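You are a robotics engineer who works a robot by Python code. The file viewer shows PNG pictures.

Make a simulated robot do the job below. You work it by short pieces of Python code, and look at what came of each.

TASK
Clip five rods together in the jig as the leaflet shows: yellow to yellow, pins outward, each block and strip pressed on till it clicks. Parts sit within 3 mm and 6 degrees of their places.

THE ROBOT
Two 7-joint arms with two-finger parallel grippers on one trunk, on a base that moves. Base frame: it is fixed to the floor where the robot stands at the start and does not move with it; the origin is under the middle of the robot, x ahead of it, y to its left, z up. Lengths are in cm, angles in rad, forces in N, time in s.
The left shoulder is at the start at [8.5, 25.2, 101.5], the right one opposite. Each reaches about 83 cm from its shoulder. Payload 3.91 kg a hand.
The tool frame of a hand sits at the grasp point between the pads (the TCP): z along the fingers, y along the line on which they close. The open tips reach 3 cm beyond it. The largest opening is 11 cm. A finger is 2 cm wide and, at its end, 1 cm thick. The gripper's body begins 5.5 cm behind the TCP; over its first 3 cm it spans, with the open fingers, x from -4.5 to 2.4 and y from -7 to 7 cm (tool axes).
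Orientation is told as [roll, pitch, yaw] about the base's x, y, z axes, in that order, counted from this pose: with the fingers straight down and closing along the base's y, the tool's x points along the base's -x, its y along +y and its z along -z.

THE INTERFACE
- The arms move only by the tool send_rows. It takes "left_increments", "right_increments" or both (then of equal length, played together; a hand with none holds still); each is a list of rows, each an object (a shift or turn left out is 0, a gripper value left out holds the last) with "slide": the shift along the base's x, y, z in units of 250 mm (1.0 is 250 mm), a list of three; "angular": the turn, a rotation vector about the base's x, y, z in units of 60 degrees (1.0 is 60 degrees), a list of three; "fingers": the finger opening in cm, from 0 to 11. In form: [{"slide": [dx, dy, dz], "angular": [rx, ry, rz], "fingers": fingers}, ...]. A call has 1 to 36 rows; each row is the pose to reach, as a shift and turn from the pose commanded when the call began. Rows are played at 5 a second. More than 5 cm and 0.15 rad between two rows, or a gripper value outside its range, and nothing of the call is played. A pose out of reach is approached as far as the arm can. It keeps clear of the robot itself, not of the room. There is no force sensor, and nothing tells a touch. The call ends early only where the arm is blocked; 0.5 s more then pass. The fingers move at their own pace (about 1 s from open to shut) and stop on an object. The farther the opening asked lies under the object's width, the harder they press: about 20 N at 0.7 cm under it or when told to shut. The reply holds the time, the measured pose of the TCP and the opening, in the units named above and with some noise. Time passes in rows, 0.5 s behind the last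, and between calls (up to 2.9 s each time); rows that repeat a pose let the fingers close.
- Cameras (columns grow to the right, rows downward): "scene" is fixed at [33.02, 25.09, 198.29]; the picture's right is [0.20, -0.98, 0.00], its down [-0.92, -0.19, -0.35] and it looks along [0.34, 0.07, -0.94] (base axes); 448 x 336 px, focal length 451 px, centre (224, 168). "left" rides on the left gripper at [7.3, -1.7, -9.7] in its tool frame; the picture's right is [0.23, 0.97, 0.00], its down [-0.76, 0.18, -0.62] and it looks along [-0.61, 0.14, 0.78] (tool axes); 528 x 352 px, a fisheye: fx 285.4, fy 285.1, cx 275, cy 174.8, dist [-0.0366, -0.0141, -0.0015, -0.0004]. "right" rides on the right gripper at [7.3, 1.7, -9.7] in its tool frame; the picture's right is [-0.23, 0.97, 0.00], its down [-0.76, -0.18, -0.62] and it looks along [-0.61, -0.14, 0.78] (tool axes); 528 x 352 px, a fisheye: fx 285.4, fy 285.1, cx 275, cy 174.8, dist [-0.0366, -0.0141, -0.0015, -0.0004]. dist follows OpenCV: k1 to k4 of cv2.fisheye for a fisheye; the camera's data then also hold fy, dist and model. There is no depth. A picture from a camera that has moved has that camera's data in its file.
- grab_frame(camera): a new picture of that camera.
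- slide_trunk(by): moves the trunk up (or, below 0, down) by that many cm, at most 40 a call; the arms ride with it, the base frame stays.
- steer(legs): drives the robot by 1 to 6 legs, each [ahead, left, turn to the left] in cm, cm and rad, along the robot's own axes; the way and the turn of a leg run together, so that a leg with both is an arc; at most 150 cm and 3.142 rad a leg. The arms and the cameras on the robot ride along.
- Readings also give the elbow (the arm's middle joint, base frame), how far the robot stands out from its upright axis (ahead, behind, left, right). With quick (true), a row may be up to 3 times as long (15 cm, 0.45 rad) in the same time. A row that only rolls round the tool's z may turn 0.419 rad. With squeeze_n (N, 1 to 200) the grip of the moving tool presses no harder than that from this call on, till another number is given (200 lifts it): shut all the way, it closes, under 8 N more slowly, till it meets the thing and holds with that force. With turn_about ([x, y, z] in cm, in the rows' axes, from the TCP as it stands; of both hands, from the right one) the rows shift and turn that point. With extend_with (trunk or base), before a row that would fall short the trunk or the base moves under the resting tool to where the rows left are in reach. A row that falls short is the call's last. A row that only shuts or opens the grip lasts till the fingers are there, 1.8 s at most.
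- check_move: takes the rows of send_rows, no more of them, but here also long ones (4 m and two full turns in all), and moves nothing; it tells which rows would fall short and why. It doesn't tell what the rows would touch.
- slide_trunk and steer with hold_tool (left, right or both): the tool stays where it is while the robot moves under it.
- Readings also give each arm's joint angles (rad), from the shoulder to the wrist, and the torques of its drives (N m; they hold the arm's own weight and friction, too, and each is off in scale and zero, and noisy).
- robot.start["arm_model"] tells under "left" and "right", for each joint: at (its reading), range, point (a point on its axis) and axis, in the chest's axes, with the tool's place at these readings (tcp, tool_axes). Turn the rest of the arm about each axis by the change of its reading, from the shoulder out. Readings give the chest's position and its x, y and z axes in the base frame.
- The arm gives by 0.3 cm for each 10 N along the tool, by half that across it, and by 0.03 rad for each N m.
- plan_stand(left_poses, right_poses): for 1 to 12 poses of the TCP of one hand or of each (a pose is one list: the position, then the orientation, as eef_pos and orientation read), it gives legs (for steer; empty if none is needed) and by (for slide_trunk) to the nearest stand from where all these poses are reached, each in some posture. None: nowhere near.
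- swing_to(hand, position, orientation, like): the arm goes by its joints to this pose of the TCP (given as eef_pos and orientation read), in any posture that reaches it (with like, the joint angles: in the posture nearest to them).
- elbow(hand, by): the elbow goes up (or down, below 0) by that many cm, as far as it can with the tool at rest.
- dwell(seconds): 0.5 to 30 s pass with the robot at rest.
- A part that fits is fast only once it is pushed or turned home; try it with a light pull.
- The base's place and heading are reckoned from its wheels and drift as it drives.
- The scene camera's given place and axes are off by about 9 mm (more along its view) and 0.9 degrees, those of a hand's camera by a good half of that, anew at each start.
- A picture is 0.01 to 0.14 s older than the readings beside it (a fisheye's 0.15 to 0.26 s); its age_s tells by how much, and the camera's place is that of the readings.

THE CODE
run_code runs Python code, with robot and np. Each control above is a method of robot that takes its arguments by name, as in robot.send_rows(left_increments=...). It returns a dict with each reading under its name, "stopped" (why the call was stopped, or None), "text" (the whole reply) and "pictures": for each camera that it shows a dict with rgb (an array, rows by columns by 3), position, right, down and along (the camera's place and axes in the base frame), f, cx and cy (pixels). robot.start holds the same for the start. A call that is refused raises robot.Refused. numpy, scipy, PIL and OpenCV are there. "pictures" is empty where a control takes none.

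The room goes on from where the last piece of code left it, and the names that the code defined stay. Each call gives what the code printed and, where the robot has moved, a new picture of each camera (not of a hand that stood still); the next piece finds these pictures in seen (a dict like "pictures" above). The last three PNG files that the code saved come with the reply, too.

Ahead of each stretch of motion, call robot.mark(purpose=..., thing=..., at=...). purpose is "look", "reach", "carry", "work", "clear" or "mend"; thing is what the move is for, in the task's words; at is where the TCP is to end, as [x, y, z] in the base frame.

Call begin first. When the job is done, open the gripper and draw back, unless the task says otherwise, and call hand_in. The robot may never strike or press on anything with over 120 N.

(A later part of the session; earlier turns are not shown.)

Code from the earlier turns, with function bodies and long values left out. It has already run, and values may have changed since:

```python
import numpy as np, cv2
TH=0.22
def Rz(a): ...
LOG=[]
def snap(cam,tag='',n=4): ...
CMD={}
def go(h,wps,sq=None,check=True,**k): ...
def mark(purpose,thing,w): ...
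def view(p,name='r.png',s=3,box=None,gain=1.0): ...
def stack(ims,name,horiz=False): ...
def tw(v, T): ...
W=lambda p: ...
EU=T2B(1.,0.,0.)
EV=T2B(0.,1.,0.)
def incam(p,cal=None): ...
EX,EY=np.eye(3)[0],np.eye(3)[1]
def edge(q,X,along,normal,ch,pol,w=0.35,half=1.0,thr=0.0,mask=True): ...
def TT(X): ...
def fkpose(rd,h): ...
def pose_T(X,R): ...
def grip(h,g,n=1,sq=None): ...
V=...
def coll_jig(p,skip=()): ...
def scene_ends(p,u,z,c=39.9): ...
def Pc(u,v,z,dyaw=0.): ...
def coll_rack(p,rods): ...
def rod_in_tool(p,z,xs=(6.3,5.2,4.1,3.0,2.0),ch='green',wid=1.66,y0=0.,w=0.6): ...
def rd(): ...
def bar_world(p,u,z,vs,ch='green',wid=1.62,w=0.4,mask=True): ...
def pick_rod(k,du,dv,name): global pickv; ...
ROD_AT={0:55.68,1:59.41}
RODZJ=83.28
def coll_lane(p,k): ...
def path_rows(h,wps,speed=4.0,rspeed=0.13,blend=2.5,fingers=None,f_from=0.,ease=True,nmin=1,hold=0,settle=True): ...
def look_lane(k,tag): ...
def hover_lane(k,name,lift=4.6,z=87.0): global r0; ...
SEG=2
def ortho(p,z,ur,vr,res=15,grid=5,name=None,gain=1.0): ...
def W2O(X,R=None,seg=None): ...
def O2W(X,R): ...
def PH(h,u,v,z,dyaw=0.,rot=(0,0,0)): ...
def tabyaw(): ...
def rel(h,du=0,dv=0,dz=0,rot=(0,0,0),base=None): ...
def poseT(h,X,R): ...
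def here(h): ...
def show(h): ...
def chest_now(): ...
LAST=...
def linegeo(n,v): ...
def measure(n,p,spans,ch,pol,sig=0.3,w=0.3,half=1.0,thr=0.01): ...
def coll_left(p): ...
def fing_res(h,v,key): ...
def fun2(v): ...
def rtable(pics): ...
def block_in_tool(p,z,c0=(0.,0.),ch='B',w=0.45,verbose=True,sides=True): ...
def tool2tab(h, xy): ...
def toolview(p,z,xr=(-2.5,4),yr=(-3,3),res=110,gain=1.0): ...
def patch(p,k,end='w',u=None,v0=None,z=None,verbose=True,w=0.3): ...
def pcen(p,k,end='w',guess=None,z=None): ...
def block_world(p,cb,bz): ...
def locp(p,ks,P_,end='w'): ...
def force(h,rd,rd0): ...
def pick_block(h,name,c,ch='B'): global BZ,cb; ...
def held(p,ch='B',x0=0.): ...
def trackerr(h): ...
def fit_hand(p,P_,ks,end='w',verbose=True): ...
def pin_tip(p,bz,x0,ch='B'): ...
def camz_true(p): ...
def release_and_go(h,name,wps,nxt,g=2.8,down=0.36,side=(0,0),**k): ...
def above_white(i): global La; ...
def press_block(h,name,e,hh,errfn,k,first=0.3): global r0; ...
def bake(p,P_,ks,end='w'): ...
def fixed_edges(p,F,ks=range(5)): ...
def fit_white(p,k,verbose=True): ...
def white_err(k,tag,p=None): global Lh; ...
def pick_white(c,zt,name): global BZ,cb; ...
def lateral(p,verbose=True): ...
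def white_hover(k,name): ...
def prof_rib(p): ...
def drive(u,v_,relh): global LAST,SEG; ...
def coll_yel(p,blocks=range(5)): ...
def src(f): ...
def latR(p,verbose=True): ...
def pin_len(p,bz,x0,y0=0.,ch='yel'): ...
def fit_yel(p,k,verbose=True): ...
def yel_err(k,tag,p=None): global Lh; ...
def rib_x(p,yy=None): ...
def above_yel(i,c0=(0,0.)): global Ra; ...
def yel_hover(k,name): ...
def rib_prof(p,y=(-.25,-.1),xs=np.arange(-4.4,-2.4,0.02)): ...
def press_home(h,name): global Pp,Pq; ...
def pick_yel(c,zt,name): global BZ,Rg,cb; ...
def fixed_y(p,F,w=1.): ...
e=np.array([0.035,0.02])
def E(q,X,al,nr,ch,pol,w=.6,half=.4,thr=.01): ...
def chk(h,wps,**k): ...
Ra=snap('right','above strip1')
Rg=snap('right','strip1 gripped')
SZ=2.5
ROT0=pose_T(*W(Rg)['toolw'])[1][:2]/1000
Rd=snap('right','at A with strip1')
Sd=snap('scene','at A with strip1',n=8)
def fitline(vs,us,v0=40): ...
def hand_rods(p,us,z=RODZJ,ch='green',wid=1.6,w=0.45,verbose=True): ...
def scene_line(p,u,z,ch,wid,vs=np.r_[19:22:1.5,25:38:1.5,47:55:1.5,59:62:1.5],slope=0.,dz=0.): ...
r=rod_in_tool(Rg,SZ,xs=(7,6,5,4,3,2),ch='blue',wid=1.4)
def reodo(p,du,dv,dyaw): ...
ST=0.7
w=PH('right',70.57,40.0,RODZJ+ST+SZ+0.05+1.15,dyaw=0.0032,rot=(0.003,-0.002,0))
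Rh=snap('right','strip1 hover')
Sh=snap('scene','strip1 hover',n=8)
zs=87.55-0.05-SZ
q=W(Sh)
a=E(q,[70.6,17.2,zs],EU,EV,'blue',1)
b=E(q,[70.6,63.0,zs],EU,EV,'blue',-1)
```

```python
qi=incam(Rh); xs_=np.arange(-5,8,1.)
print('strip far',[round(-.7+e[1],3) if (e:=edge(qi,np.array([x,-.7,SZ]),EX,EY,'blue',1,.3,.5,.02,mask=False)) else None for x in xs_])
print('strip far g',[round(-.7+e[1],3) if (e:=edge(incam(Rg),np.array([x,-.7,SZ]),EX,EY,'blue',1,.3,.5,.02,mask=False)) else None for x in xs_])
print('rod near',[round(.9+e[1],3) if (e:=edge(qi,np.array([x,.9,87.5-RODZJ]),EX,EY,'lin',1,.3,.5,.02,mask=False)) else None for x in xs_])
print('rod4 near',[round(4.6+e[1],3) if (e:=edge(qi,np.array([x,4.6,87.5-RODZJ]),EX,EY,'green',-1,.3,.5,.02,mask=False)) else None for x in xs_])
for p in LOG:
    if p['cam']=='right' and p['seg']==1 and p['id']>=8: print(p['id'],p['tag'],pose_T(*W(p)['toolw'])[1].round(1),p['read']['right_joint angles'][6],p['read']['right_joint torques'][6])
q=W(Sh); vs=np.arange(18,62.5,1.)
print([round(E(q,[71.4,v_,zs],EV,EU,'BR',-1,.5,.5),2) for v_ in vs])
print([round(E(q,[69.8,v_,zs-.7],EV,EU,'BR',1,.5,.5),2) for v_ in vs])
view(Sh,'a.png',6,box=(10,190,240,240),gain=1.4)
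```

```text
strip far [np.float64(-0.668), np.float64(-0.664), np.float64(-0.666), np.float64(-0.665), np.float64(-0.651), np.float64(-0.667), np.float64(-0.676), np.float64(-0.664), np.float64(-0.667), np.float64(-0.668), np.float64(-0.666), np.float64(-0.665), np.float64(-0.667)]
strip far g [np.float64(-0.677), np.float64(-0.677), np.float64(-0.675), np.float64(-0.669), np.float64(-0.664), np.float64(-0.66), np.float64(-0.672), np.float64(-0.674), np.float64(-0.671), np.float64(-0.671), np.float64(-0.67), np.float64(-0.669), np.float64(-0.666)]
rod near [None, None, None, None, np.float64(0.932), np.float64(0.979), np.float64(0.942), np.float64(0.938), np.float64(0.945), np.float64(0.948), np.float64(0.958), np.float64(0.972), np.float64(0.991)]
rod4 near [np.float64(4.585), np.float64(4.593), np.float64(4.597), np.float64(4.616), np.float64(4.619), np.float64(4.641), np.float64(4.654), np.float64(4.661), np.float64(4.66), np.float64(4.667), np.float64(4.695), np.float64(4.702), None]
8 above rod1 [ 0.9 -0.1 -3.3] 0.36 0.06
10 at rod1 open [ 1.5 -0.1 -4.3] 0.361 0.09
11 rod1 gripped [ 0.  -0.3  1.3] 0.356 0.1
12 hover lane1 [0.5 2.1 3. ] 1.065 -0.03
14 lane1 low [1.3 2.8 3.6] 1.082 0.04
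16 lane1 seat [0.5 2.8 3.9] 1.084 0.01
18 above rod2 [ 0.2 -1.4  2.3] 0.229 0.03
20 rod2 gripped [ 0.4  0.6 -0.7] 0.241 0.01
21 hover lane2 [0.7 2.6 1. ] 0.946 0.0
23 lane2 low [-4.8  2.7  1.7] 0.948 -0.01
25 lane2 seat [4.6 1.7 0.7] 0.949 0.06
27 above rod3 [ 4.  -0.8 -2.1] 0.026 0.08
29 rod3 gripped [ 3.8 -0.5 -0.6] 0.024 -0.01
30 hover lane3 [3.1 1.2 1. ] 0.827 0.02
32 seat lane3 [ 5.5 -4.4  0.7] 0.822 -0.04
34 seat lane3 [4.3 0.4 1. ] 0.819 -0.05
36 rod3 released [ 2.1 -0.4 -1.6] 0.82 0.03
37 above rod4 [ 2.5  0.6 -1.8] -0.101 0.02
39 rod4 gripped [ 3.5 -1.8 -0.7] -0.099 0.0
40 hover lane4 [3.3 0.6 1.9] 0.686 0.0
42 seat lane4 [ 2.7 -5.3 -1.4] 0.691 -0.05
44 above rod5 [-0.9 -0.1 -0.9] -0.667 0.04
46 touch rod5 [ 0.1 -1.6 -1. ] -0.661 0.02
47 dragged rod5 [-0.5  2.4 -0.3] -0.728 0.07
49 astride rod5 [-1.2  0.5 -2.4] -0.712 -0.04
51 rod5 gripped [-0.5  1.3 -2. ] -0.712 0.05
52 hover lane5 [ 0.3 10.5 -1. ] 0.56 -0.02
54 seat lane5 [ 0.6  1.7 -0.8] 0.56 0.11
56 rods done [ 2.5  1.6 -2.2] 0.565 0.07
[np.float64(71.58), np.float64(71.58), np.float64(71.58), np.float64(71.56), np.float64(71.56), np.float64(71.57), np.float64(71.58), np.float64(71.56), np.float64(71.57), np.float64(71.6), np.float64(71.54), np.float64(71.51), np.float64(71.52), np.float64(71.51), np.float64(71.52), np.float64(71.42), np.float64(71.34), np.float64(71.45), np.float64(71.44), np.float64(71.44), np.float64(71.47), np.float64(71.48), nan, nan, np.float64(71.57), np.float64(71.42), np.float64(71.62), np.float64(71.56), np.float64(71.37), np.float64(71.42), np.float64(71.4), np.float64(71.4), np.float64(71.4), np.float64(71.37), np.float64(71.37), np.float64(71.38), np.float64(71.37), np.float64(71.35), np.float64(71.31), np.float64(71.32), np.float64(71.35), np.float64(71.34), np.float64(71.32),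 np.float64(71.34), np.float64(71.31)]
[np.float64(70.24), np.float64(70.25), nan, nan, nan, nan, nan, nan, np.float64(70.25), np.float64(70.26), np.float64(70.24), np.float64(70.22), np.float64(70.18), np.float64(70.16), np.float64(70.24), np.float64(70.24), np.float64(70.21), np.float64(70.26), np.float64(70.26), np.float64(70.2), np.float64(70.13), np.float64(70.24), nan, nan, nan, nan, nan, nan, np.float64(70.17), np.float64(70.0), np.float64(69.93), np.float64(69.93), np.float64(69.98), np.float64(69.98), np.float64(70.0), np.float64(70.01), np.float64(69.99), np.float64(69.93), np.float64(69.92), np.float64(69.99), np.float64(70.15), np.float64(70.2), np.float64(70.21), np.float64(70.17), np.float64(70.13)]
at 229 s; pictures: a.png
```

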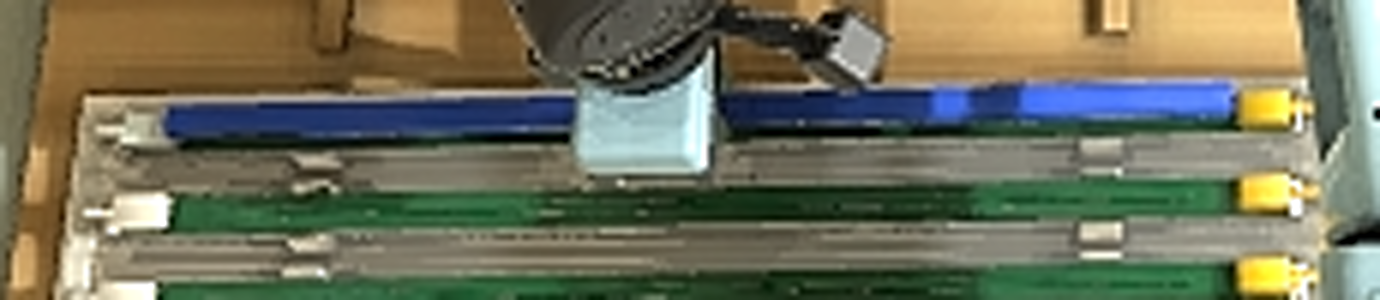

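```python
def strip_meas(k,tag,p=None,ps=None,ref=None):
    """strip against rod k from the hand camera (lateral, yaw, height) and the scene camera (ends, yaw)"""
    global Rh,Sh
    Rh=snap('right',tag) if p is None else p; Sh=snap('scene',tag,n=8) if ps is None else ps
    T,rr=pose_T(*W(Rh)['toolw']); cam=TT(W(Rh)['position'])
    hr=hand_rods(Rh,{j:RU[j] for j in range(max(0,k-4),k)},verbose=False)
    A=[];b=[];sl=[]
    for j in range(max(0,k-4),k):
        u,s,n,sd=hr[j,'N']
        if n>=5 and sd<0.02:
            um=u+s/1000*-2; A.append([1,(um-cam[0])/(cam[2]-RODZJ)]); b.append(RN[j]+RS[j]/1000*-2-um)
            if k-j<=2: sl.append(s-RS[j])
    x=np.linalg.lstsq(np.array(A+[[0,0.1],[0.001,0]]),np.array(b+[0,0]),rcond=None)[0]
    z=T[2]+x[1]; hh=z-SZ-ST-RODZJ
    qi=incam(Rh); xs_=np.arange(1.5,7.6,1.)
    sf=np.array([-.7+e[1] if (e:=edge(qi,np.array([x_,-.7,SZ]),EX,EY,'blue',1,.3,.5,.02,mask=False)) else np.nan for x_ in xs_]); sy=np.nanmedian(sf)+0.69
    rn=np.array([.85+e[1] if (e:=edge(qi,np.array([x_,.85,z-RODZJ]),EX,EY,'lin',1,.35,.5,.02,mask=False)) else np.nan for x_ in xs_])
    yaw=rr[2]+(np.mean(sl) if sl else 0)
    du_map=RN[k]+0.8-(T[0]+x[0]-sy); dyaw=-RS[k]-yaw
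    rl=fitline(xs_,rn,4.)
    du_dir=-(rl[0]-0.8-sy+4*dyaw/1000)
    q=W(Sh); zs=z-SZ; us=RN[k]+0.8
    a=E(q,[us,17.1,zs],EU,EV,'blue',1); b_=E(q,[us,62.9,zs],EU,EV,'blue',-1)
    vs=np.r_[18:33:1.,48:62.5:1.]; sf_=fitline(vs,[E(q,[us+.85,v_,zs],EV,EU,'BR',-1,.5,.5) for v_ in vs])
    print(f'{tag}: tool',T.round(2).tolist(),rr.round(1).tolist(),'cam off',x.round(3).tolist(),f'height {hh:.2f} | du map {du_map:.3f} direct {du_dir:.3f} (slope {rl[1]:.1f}) sy {sy:.3f} | dyaw hand {dyaw:.1f} scene slope {sf_[1]:.1f} | ends {a:.2f} {b_:.2f} centre {(a+b_)/2:.2f}')
    return dict(du=du_map,dd=du_dir,dyaw=dyaw/1000,h=hh,vc=(a+b_)/2,ss=sf_[1])
RN={0:54.898,1:58.625,2:62.318,3:66.034,4:69.755}; RS={0:-1.4,1:-0.5,2:-0.8,3:1.8,4:-1.0}; RU={j:RN[j]+0.8 for j in RN}
m=strip_meas(4,'high',Rd,Sd); m=strip_meas(4,'hover',Rh_:=LOG[-2],LOG[-1])
r0=rd()
mark('work','blue strip 1',rel('right',-0.095,-0.05,-1.1))
go('right',[rel('right',-0.095,-0.05,-0.15,rot=(0,0,-0.006)),rel('right',-0.095,-0.05,-0.55,rot=(0,0,-0.006))],speed=0.3,blend=0.05,ease=False,hold=1)
m=strip_meas(4,'strip1 low'); print('F',force('right',LAST,r0))
ortho(W(Sh),84.08,(62,75),(12,68),res=24,grid=2,name='b.png',gain=1.3)
```

```text
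high: tool [70.38, 40.28, 92.46] [4.7, -2.1, 8.4] cam off [-0.0, -0.0] height 5.98 | du map 0.196 direct -0.280 (slope -14.4) sy 0.019 | dyaw hand -7.3 scene slope -5.1 | ends 17.39 63.18 centre 40.29
hover: tool [70.54, 39.97, 87.55] [4.3, -2.1, 8.2] cam off [0.14, 0.03] height 1.10 | du map -0.098 direct -0.100 (slope 7.9) sy 0.023 | dyaw hand -6.3 scene slope -6.5 | ends 17.11 62.95 centre 40.03
t=230.0 right T=[70.51 40.08 87.07] rot=[ 4. -1. -1.] err=[ 0.04  0.13 -0.06] gap=1.28 q=[ 2.1   1.15 -1.37  2.13  1.61 -1.7   0.55] el=[ 83.  13. 102.] tq=[13.88, 1.11, 6.5, -1.02, -0.05, 0.01, -0.02]
strip1 low: tool [70.5, 40.02, 87.09] [4.1, -1.0, -0.7] cam off [0.074, 0.061] height 0.67 | du map 0.002 direct -0.005 (slope -0.6) sy 0.023 | dyaw hand 2.5 scene slope 1.2 | ends 16.99 62.93 centre 39.96
F [-0.51  0.45  1.67]
at 230 s; pictures: scene, right, b.png
```

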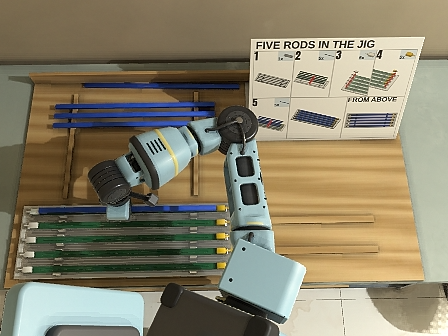

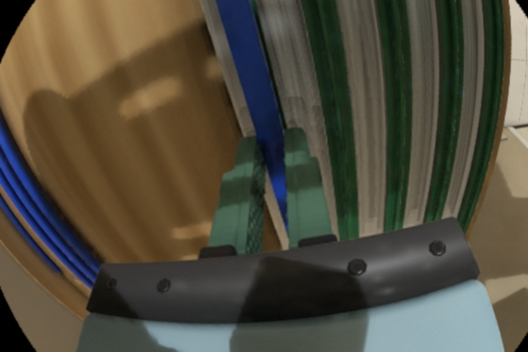

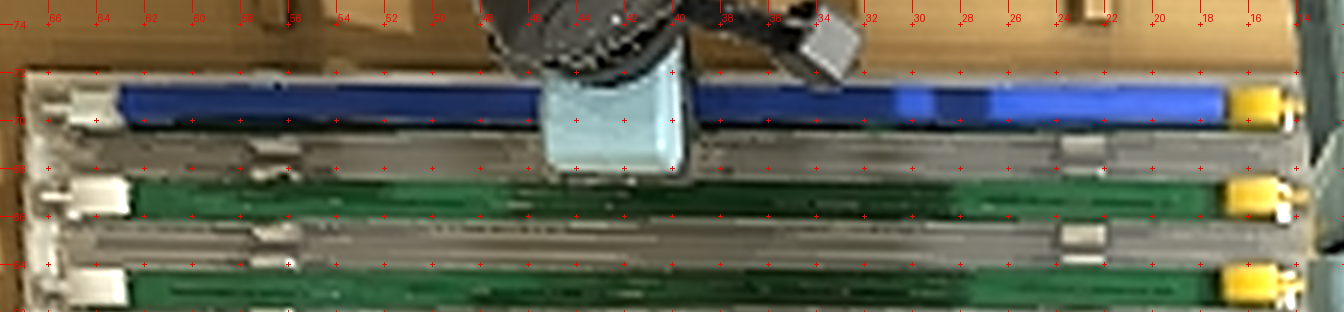

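```python
go('right',[rel('right',0,0,-0.75,rot=(0,0,0.001))],speed=0.3,ease=False,hold=1)
m=strip_meas(4,'strip1 touch'); print('F',force('right',LAST,r0))
ortho(W(Sh),84.0,(62,75),(12,68),res=24,grid=2,name='b.png',gain=1.3)
toolview(Rh,SZ+ST,xr=(-6,9),yr=(-3,7),res=60,gain=1.5).save('a.png')
```

```text
t=231.1 right T=[70.55 40.1  86.68] rot=[ 3. -1.  1.] err=[0.07 0.15 0.3 ] gap=1.28 q=[ 2.09  1.15 -1.37  2.13  1.6  -1.69  0.55] el=[ 84.  13. 102.] tq=[12.14, 1.12, 5.33, -1.43, -0.48, -0.05, 0.01]
strip1 touch: tool [70.55, 40.0, 86.6] [3.7, -0.5, 0.7] cam off [0.054, -0.048] height 0.07 | du map -0.025 direct 0.015 (slope 1.0) sy 0.021 | dyaw hand 1.0 scene slope 0.9 | ends 16.98 62.89 centre 39.94
F [-2.22 -0.63  6.78]
at 231 s; pictures: scene, right, b.png, a.png
```

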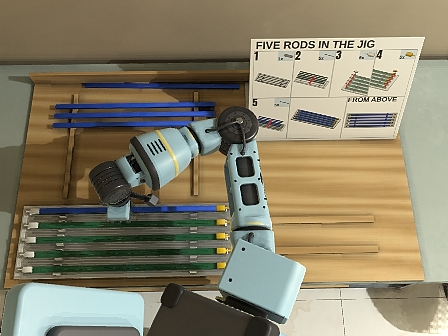

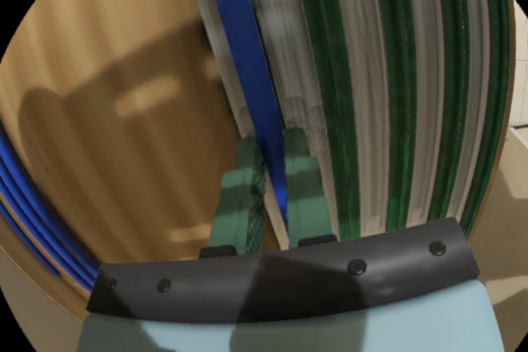

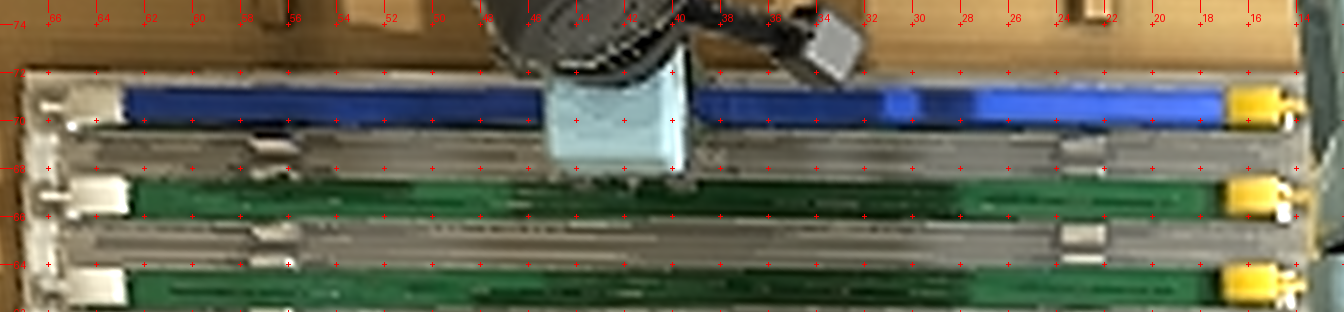

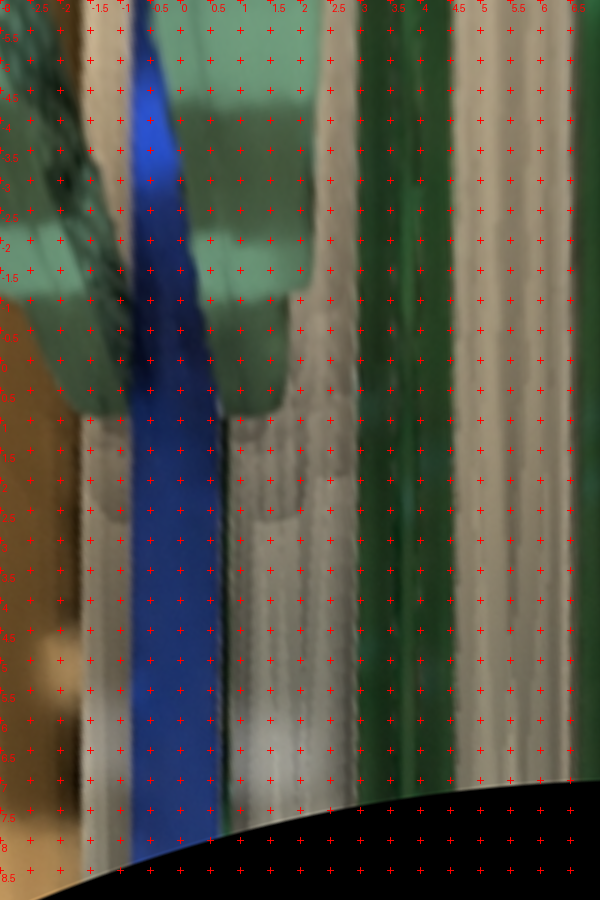

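```python
Rt_,St_=Rh,Sh
go('right',[rel('right',0,0,trackerr('right')[2]-1.0)],speed=0.4,ease=False); print('F',force('right',LAST,r0))
m=strip_meas(4,'strip1 pressed'); Pp,Sp=Rh,Sh
```

```text
t=232.0 right T=[70.53 40.1  86.67] rot=[ 8. -6.  1.] err=[0.05 0.15 0.99] gap=1.28 q=[ 2.08  1.15 -1.37  2.13  1.6  -1.69  0.55] el=[ 84.  13. 102.] tq=[7.41, 0.08, 1.98, -1.1, -0.23, 0.49, 0.14]
F [ 0.12 -2.44 19.53]
strip1 pressed: tool [70.49, 40.01, 86.65] [8.2, -5.9, 0.3] cam off [0.088, -0.087] height 0.08 | du map -0.012 direct 0.010 (slope -0.5) sy 0.014 | dyaw hand 1.9 scene slope 0.9 | ends 16.98 62.90 centre 39.94
at 232 s; pictures: scene
```

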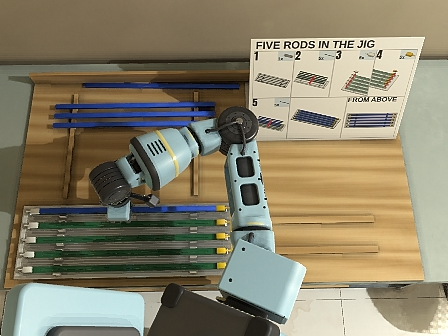

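```python
go('right',[rel('right',0,0,trackerr('right')[2]+0.55)],speed=0.8,ease=False,hold=1); print('F',force('right',LAST,r0))
m=strip_meas(4,'strip1 pulled'); Pq,Sq=Rh,Sh
def ends_view(ps,k,name):
    u=RU[k]
    stack([np.concatenate([np.array(ortho(W(p),84.0,(u-5.5,u+2.5),vr,res=55,grid=1,gain=1.2)) for vr in((58,67),(13,22))],1) for p in ps],name)
ends_view([Sp,Sq],4,'b.png')
stack([toolview(p,SZ+ST,xr=(0,8),yr=(-2,2),res=110,gain=1.8) for p in(Pp,Pq)],'a.png',True)
```

```text
t=233.1 right T=[70.6  40.01 87.19] rot=[ 1. -5.  0.] err=[ 0.12  0.06 -0.03] gap=1.28 q=[ 2.09  1.15 -1.36  2.13  1.61 -1.7   0.55] el=[ 84.  13. 102.] tq=[14.17, -0.26, 7.06, -1.35, -0.08, 0.02, 0.14]
F [ 0.09 -0.46  0.75]
strip1 pulled: tool [70.54, 39.99, 87.21] [2.2, -3.0, -0.4] cam off [0.045, 0.023] height 0.75 | du map -0.017 direct 0.064 (slope 0.2) sy 0.016 | dyaw hand 2.0 scene slope -0.4 | ends 16.98 62.89 centre 39.94
at 233 s; pictures: scene, right, b.png, a.png
```

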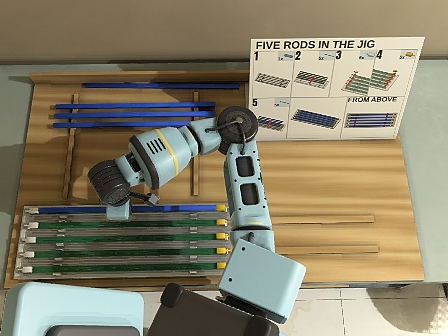

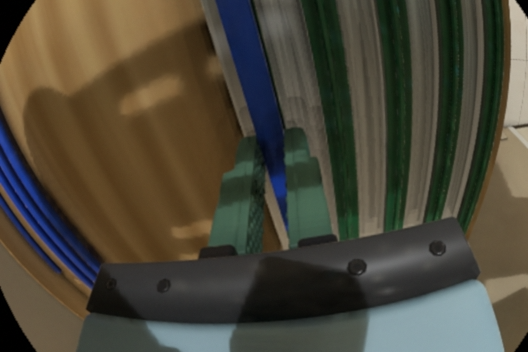

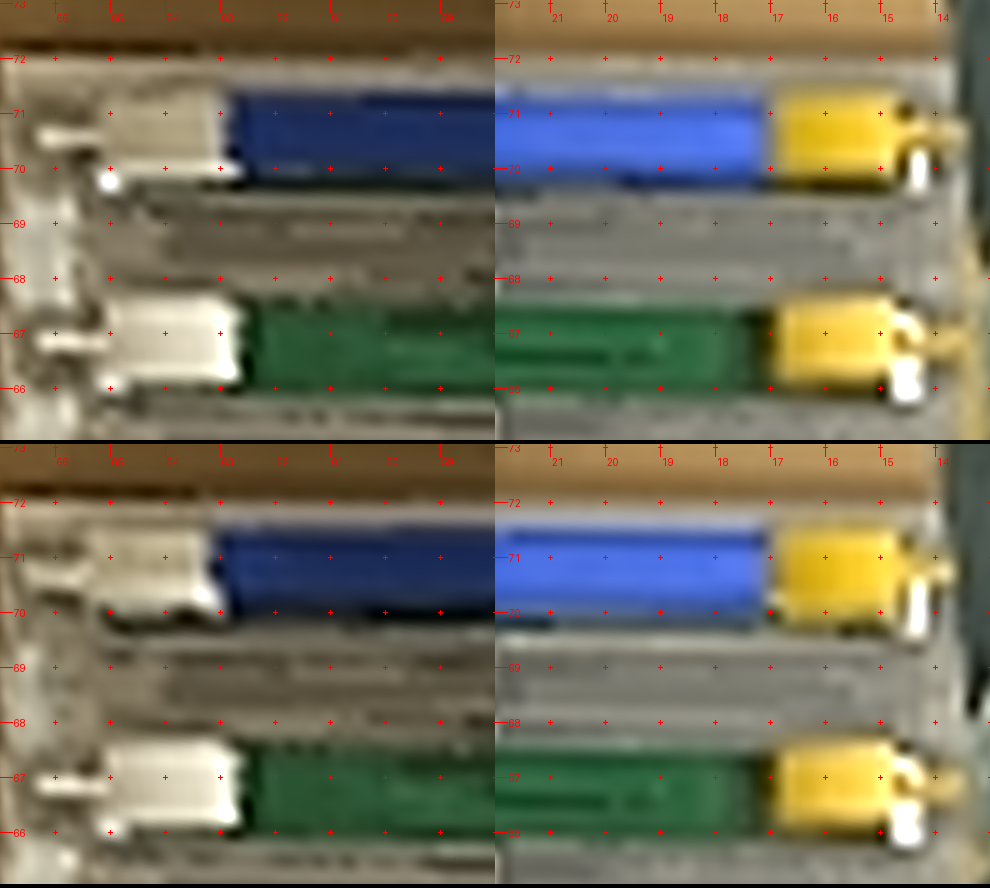

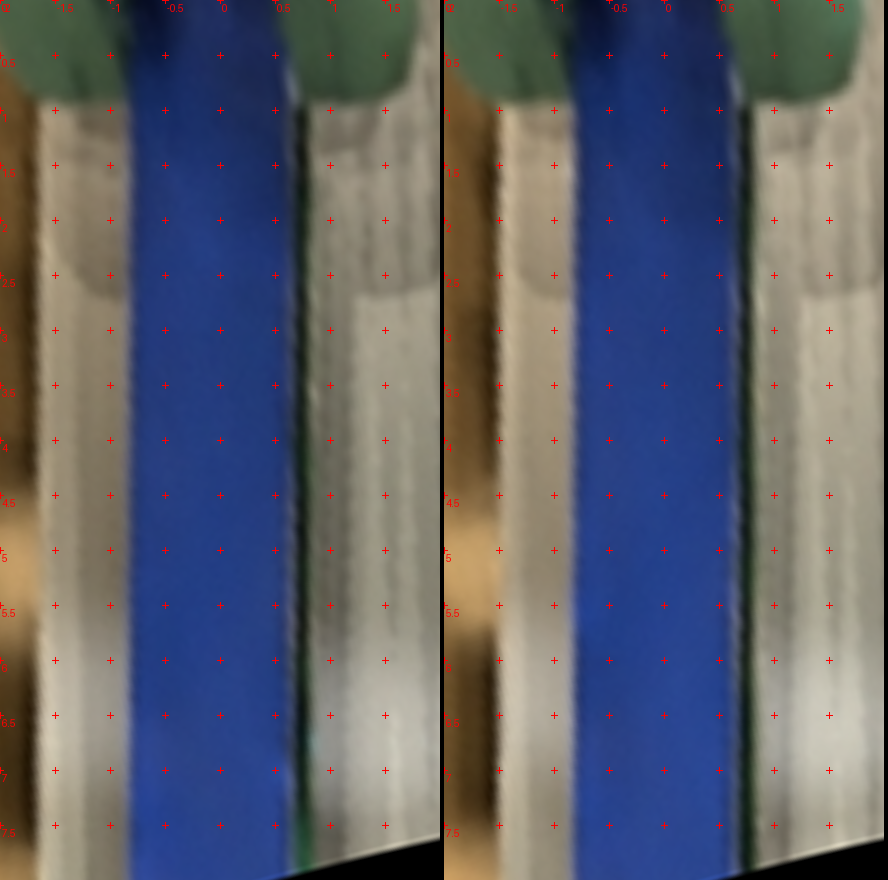

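```python
def above_strip(name,ztop):
    global Ra
    Ra=snap('right','above '+name); T,rr=pose_T(*W(Ra)['toolw']); zt=T[2]-ztop
    qi=incam(Ra); xs_=np.arange(-2,7.6,1.)
    def ed(y,pol,z,w_=.5): return np.array([y+e[1] if (e:=edge(qi,np.array([x_,y,z]),EX,EY,'blue',pol,w_,.5,.02,mask=False)) else np.nan for x_ in xs_])
    f=fitline(xs_,ed(-.7,1,zt),0.); n=fitline(xs_,ed(.7,-1,zt+0.3),0.); f2=fitline(xs_[4:],ed(-3.75,1,zt)[4:],0.); n2=fitline(xs_[4:],ed(-2.35,-1,zt+.7)[4:],0.)
    print('tool',T.round(2).tolist(),rr.round(1).tolist(),'far',f.round(3).tolist(),'near',n.round(3).tolist(),'next far',f2.round(3).tolist(),'next near',n2.round(3).tolist())
    toolview(Ra,zt,xr=(-5,9),yr=(-8,3),res=55,gain=1.2).save('b.png')
    return (f[0]+0.69,(f[1]+n[1])/2000),zt
w=PH('right',96.05,39.95,87.3)
p=release_and_go('right','blue strip 1',[rel('right',-1.0,0,3.2,base=w),w],'blue strip 2',g=2.05,down=0.62)
S1=snap('scene','strip1 placed',n=8)
c,zt=above_strip('strip2',82.4)
ortho(W(S1),84.0,(52,75),(12,68),res=22,grid=2,name='a.png',gain=1.2)
```

```text
t=233.9 right T=[70.63 40.02 86.65] rot=[ 3. -5.  0.] err=[0.16 0.07 0.05] gap=1.28 q=[ 2.08  1.15 -1.36  2.13  1.6  -1.69  0.55] el=[ 84.  13. 102.] tq=[13.23, 1.06, 7.2, -0.76, -0.15, -0.05, 0.07]
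t=234.4 right T=[70.64 40.02 86.65] rot=[ 3. -5.  0.] err=[0.17 0.07 0.05] gap=2.09 q=[ 2.08  1.15 -1.36  2.13  1.6  -1.69  0.55] el=[ 84.  13. 102.] tq=[13.09, -0.12, 7.01, -1.21, 0.0, -0.05, 0.01]
t=236.9 right T=[95.99 39.94 87.36] rot=[ 2. -2.  3.] err=[-0.06 -0.01  0.06] gap=2.09 q=[ 2.11  1.16 -1.36  1.29  1.5  -1.7  -0.31] el=[ 84.  13. 102.] tq=[16.12, 0.97, 7.56, 0.24, -0.17, 0.04, 0.0]
tool [96.03, 39.97, 87.32] [2.7, -2.3, 2.5] far [-0.62, 11.608, 2.0, 0.0] near [0.746, -1.482, 10.0, 0.019] next far [-3.646, -1.509, 6.0, 0.001] next near [-2.43, 5.046, 6.0, 0.01]
at 237 s; pictures: scene, right, b.png, a.png
```

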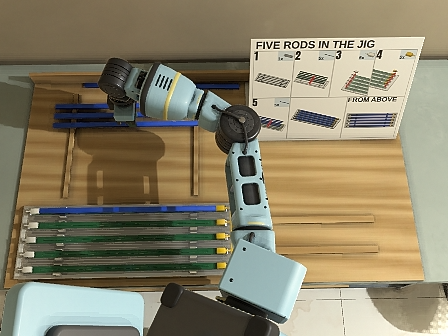

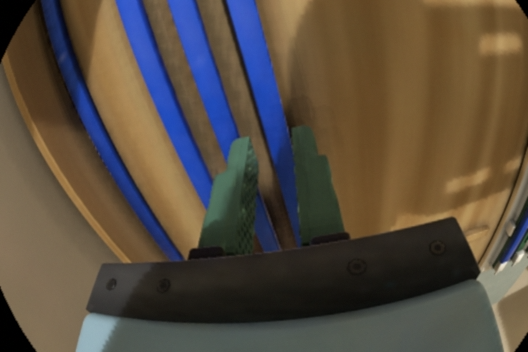

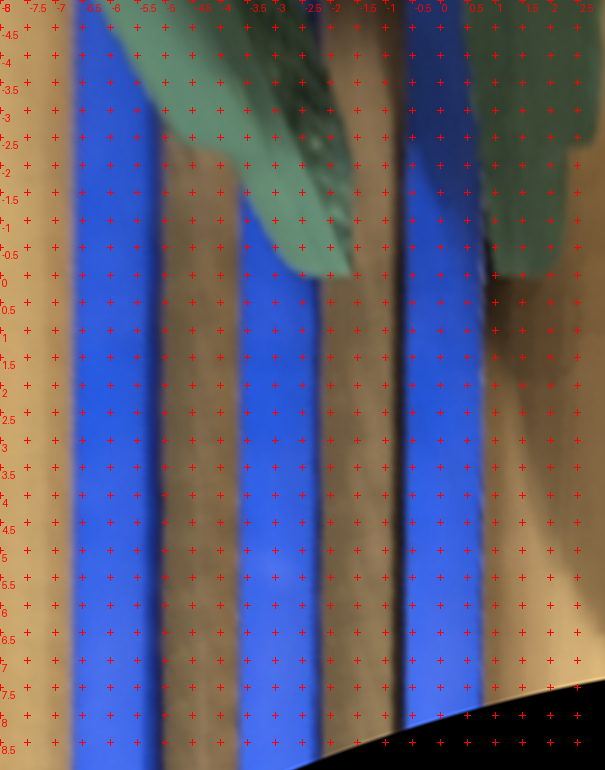

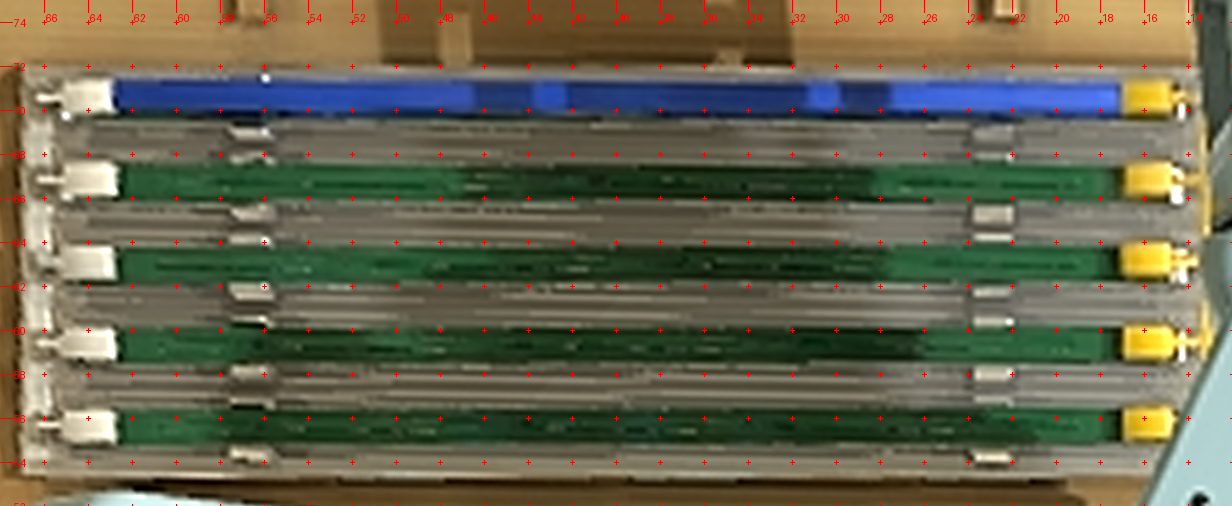

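```python
def pick_strip(dy,dv,zread,name,yaw=0.):
    global Rg,ROT0,SZ
    d=tool2tab('right',(0,dy)); z0=(pose_T(*W(Ra)['toolw'])[0][2]+here('right')[0][2])/2
    go('right',[rel('right',d[0],dv,-0.5,rot=(0,0,yaw)),rel('right',d[0],dv,zread-z0,rot=(0,0,yaw))],speed=0.9,blend=0.2,settle=False)
    assert trackerr('right')[2]<0.3,'fingers landed on something'
    grip('right',0.); assert 1.2<LAST['right_finger_gap']<1.5
    Rg=snap('right',name+' gripped'); T,rr=pose_T(*W(Rg)['toolw']); ROT0=rr[:2]/1000; print('gripped',T,rr)
    return T
def strip_hover(k,name,vc=40.0,h=1.2,dyaw=0.):
    w=PH('right',RN[k]+0.8+0.02,vc,RODZJ+ST+SZ+0.05+h,dyaw=-RS[k]/1000+dyaw,rot=(ROT0[0]-0.002,0,0))
    mark('carry',name,rel('right',0,0,-h,base=w))
    go('right',[rel('right',0,0,6.0),rel('right',0,0,3.0,base=w),w],speed=4.0,blend=2.6,hold=1)
    m=strip_meas(k,name+' hover')
    ortho(W(Sh),84.08,(RU[k]-6,RU[k]+6),(12,68),res=24,grid=2,name='b.png',gain=1.3)
    return m
T=pick_strip(0.11,0,84.97,'blue strip 2')
SZ=(T[2]+here('right')[0][2])/2-82.4-0.03; print('SZ',SZ)
m=strip_hover(3,'blue strip 2',vc=39.96+(T[1]-39.93),dyaw=-0.003)
```

```text
t=238.0 right T=[96.05 40.1  84.91] rot=[ 3. -3.  0.] err=[ 0.11  0.15 -0.02] gap=2.09 q=[ 2.06  1.17 -1.37  1.3   1.5  -1.65 -0.3 ] el=[ 84.  13. 101.] tq=[16.03, 1.66, 7.13, -0.11, -0.1, -0.02, 0.01]
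t=238.6 right T=[96.04 40.09 84.93] rot=[ 1. -3.  1.] err=[ 0.1   0.14 -0.  ] gap=1.3 q=[ 2.06  1.17 -1.37  1.3   1.5  -1.65 -0.3 ] el=[ 84.  13. 101.] tq=[15.79, 1.3, 7.18, -0.47, -0.03, 0.0, 0.07]
gripped [96.01 40.01 84.87] [ 2.75 -2.02  0.56]
SZ 2.468661268353459
t=241.7 right T=[66.93 40.14 87.84] rot=[ 1. -3.  1.] err=[0.08 0.11 0.14] gap=1.3 q=[ 2.13  1.08 -1.37  2.19  1.65 -1.72  0.68] el=[ 83.  15. 102.] tq=[13.29, -0.09, 6.59, -1.29, -0.1, -0.02, 0.01]
blue strip 2 hover: tool [66.84, 40.15, 87.85] [1.5, -2.2, 1.5] cam off [0.071, -0.026] height 1.37 | du map -0.057 direct -0.021 (slope 0.3) sy 0.017 | dyaw hand -1.4 scene slope -0.2 | ends 17.30 63.06 centre 40.18
at 242 s; pictures: scene, right, b.png
```

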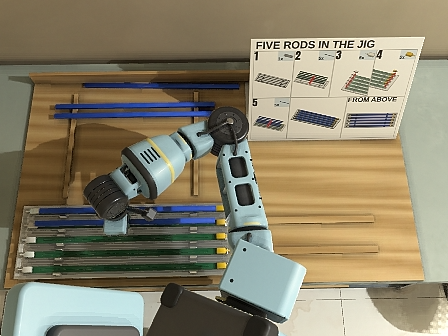

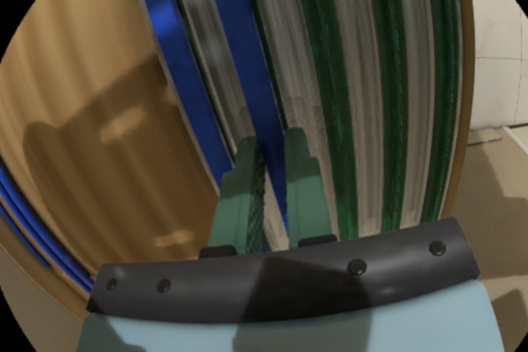

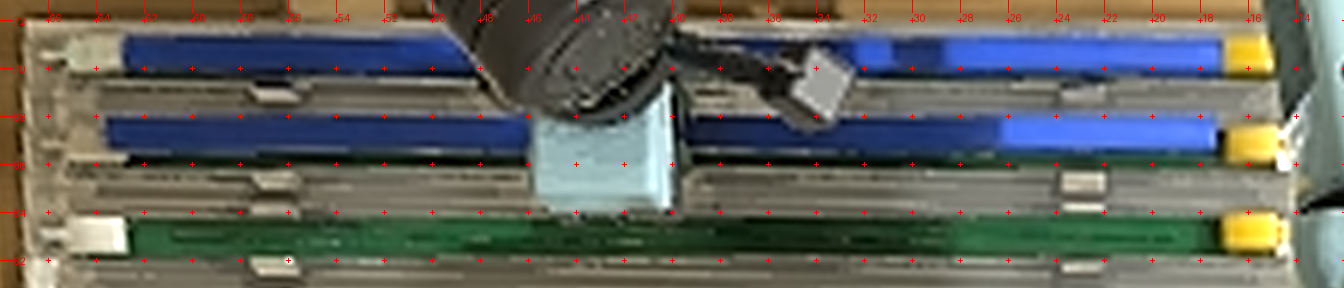

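```python
r0=rd()
mark('work','blue strip 2',rel('right',-0.04,-0.23,-1.37))
go('right',[rel('right',-0.04,-0.23,-0.35)],speed=0.25,ease=False,hold=1)
m=strip_meas(3,'strip2 low')
```

```text
t=242.6 right T=[66.81 39.98 87.29] rot=[1. 0. 1.] err=[-0.    0.17 -0.06] gap=1.3 q=[ 2.12  1.09 -1.37  2.2   1.64 -1.71  0.68] el=[ 83.  15. 102.] tq=[13.43, -0.09, 6.94, -1.3, -0.09, -0.02, 0.02]
strip2 low: tool [66.78, 39.95, 87.32] [1.8, -1.0, 0.6] cam off [0.145, 0.021] height 0.89 | du map -0.073 direct -0.037 (slope -0.0) sy 0.017 | dyaw hand -1.1 scene slope 0.7 | ends 16.93 62.89 centre 39.91
at 243 s; pictures: scene, right
```

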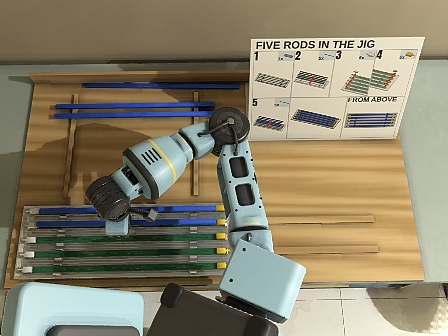

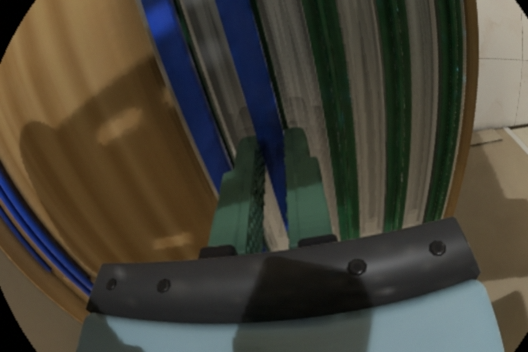

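```python
go('right',[rel('right',-0.05,-0.01,-0.3),rel('right',-0.05,-0.01,-0.9)],speed=0.3,blend=0.05,ease=False,hold=1)
m=strip_meas(3,'strip2 touch'); print('F',force('right',LAST,r0))
ends_view([Sh],3,'b.png')
```

```text
t=243.9 right T=[66.8  39.89 86.5 ] rot=[0. 0. 2.] err=[0.04 0.09 0.05] gap=1.3 q=[ 2.1   1.09 -1.38  2.2   1.62 -1.7   0.68] el=[ 83.  15. 102.] tq=[11.97, -0.73, 5.65, -0.54, -0.1, 0.0, 0.06]
strip2 touch: tool [66.8, 39.89, 86.5] [1.6, -1.6, 1.4] cam off [0.022, 0.015] height 0.07 | du map 0.021 direct 0.024 (slope -2.4) sy 0.013 | dyaw hand -1.8 scene slope 0.3 | ends 16.92 62.90 centre 39.91
F [ 0.82 -0.03  3.54]
at 244 s; pictures: scene, right, b.png
```

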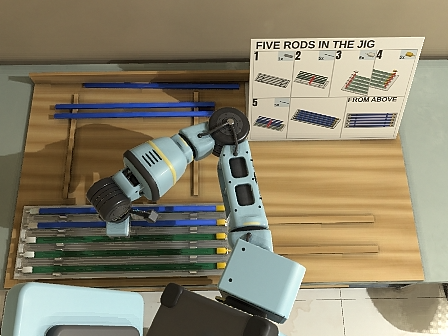

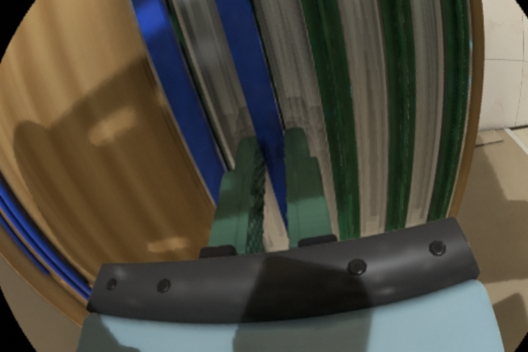

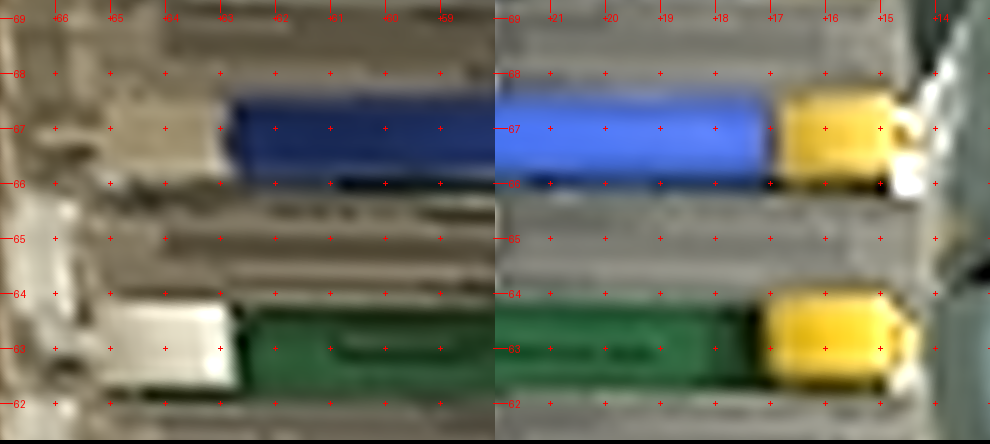

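```python
def press_strip(k,name,over=1.1):
    global Pp,Sp,Pq,Sq
    go('right',[rel('right',0,0,trackerr('right')[2]-over)],speed=0.4,ease=False); print('F',force('right',LAST,r0))
    m1=strip_meas(k,name+' pressed'); Pp,Sp=Rh,Sh
    go('right',[rel('right',0,0,trackerr('right')[2]+0.5)],speed=0.8,ease=False,hold=1); print('F',force('right',LAST,r0))
    m2=strip_meas(k,name+' pulled'); Pq,Sq=Rh,Sh
    ends_view([Sp,Sq],k,'b.png')
    for p in(Sp,Sq):
        q=W(p); u=RU[k]
        print('white outer',round(E(q,[u+.05,65.2,84.08],EU,EV,'B',-1,.5,.25),2),'yellow far',round(E(q,[u+.8,15.9,84.08],EV,EU,'yel',-1,.45,.6),2),'yellow near',round(E(q,[u-.65,15.9,84.08],EV,EU,'yel',1,.45,.6),2))
    return m1,m2
_=press_strip(3,'strip2')
```

```text
t=245.0 right T=[66.8  39.87 86.47] rot=[11. -6.  2.] err=[0.03 0.07 1.07] gap=1.3 q=[ 2.1   1.1  -1.4   2.21  1.61 -1.68  0.68] el=[ 83.  15. 102.] tq=[5.5, -0.34, 0.73, -0.31, 0.08, 0.08, 0.11]
F [ 1.22  0.22 21.29]
strip2 pressed: tool [66.81, 39.89, 86.49] [10.8, -5.2, 1.7] cam off [0.009, 0.003] height 0.04 | du map 0.013 direct 0.011 (slope -3.2) sy 0.002 | dyaw hand -1.3 scene slope 0.4 | ends 16.95 62.93 centre 39.94
t=246.1 right T=[66.92 39.79 87.  ] rot=[-3.  1. -4.] err=[ 0.16 -0.01  0.03] gap=1.3 q=[ 2.11  1.09 -1.39  2.2   1.63 -1.7   0.69] el=[ 83.  15. 102.] tq=[14.05, 0.27, 6.24, -1.1, -0.16, 0.0, 0.16]
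F [-0.32  0.03 -0.74]
strip2 pulled: tool [66.84, 39.77, 87.0] [-2.6, 0.8, -4.5] cam off [-0.006, -0.073] height 0.48 | du map 0.006 direct 0.030 (slope -3.0) sy 0.002 | dyaw hand 2.6 scene slope 1.4 | ends 16.84 62.74 centre 39.79
white outer 65.2 yellow far 67.51 yellow near 66.09
white outer 65.2 yellow far 67.6 yellow near 66.16
at 246 s; pictures: scene, right, b.png
```

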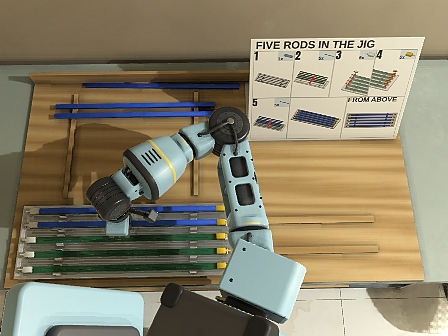

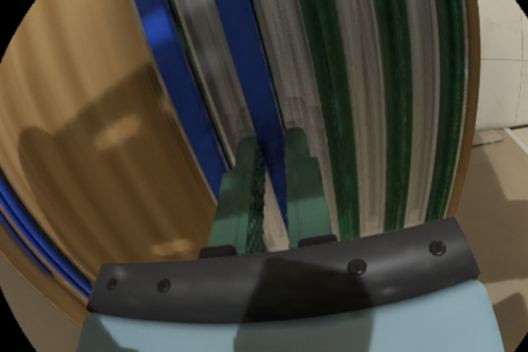

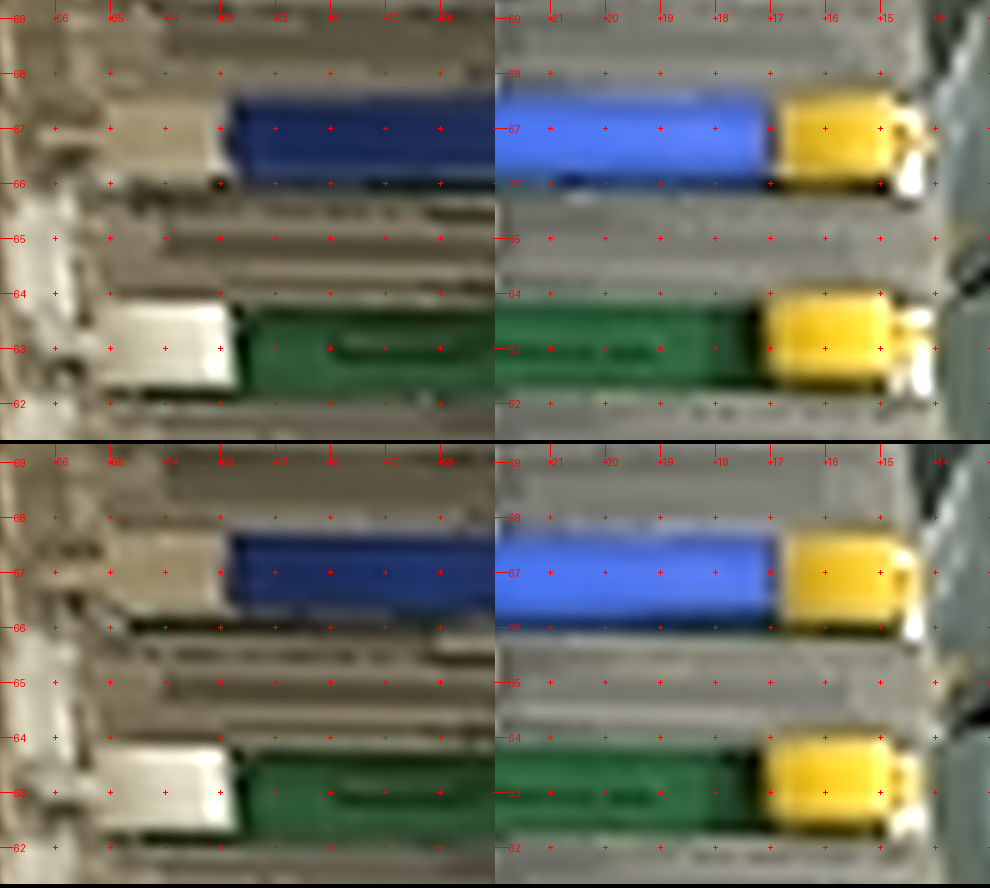

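```python
def diffview(a,b,k,name):
    u=RU[k]; A=np.array(ortho(W(a),84,(u-5.5,u+5.5),(12,68),res=24,grid=0)).astype(float); B_=np.array(ortho(W(b),84,(u-5.5,u+5.5),(12,68),res=24,grid=0)).astype(float)
    stack([A.astype(np.uint8),B_.astype(np.uint8),np.clip(128+2*(B_*A.mean()/B_.mean()-A),0,255).astype(np.uint8)],name)
diffview(Sp,Sq,3,'a.png')
def rodedge_tool(p):
    qi=incam(p); xs_=np.arange(1.5,7.6,1.)
    rn=np.array([.8+e[1] if (e:=edge(qi,np.array([x_,.8,SZ+ST]),EX,EY,'lin',1,.3,.5,.02,mask=False)) else np.nan for x_ in xs_])
    sf=np.array([-.7+e[1] if (e:=edge(qi,np.array([x_,-.7,SZ]),EX,EY,'blue',1,.3,.5,.02,mask=False)) else np.nan for x_ in xs_])
    return (rn-sf).round(3).tolist()
print(rodedge_tool(Pp)); print(rodedge_tool(Pq))
stack([toolview(p,SZ+ST,xr=(0,8),yr=(-2,2),res=110,gain=1.8) for p in(Pp,Pq)],'b.png',True)
```

```text
[1.486, 1.483, 1.481, 1.484, 1.487, 1.49, nan]
[1.489, 1.481, 1.484, 1.492, 1.49, 1.49, nan]
at 246 s; pictures: a.png, b.png
```

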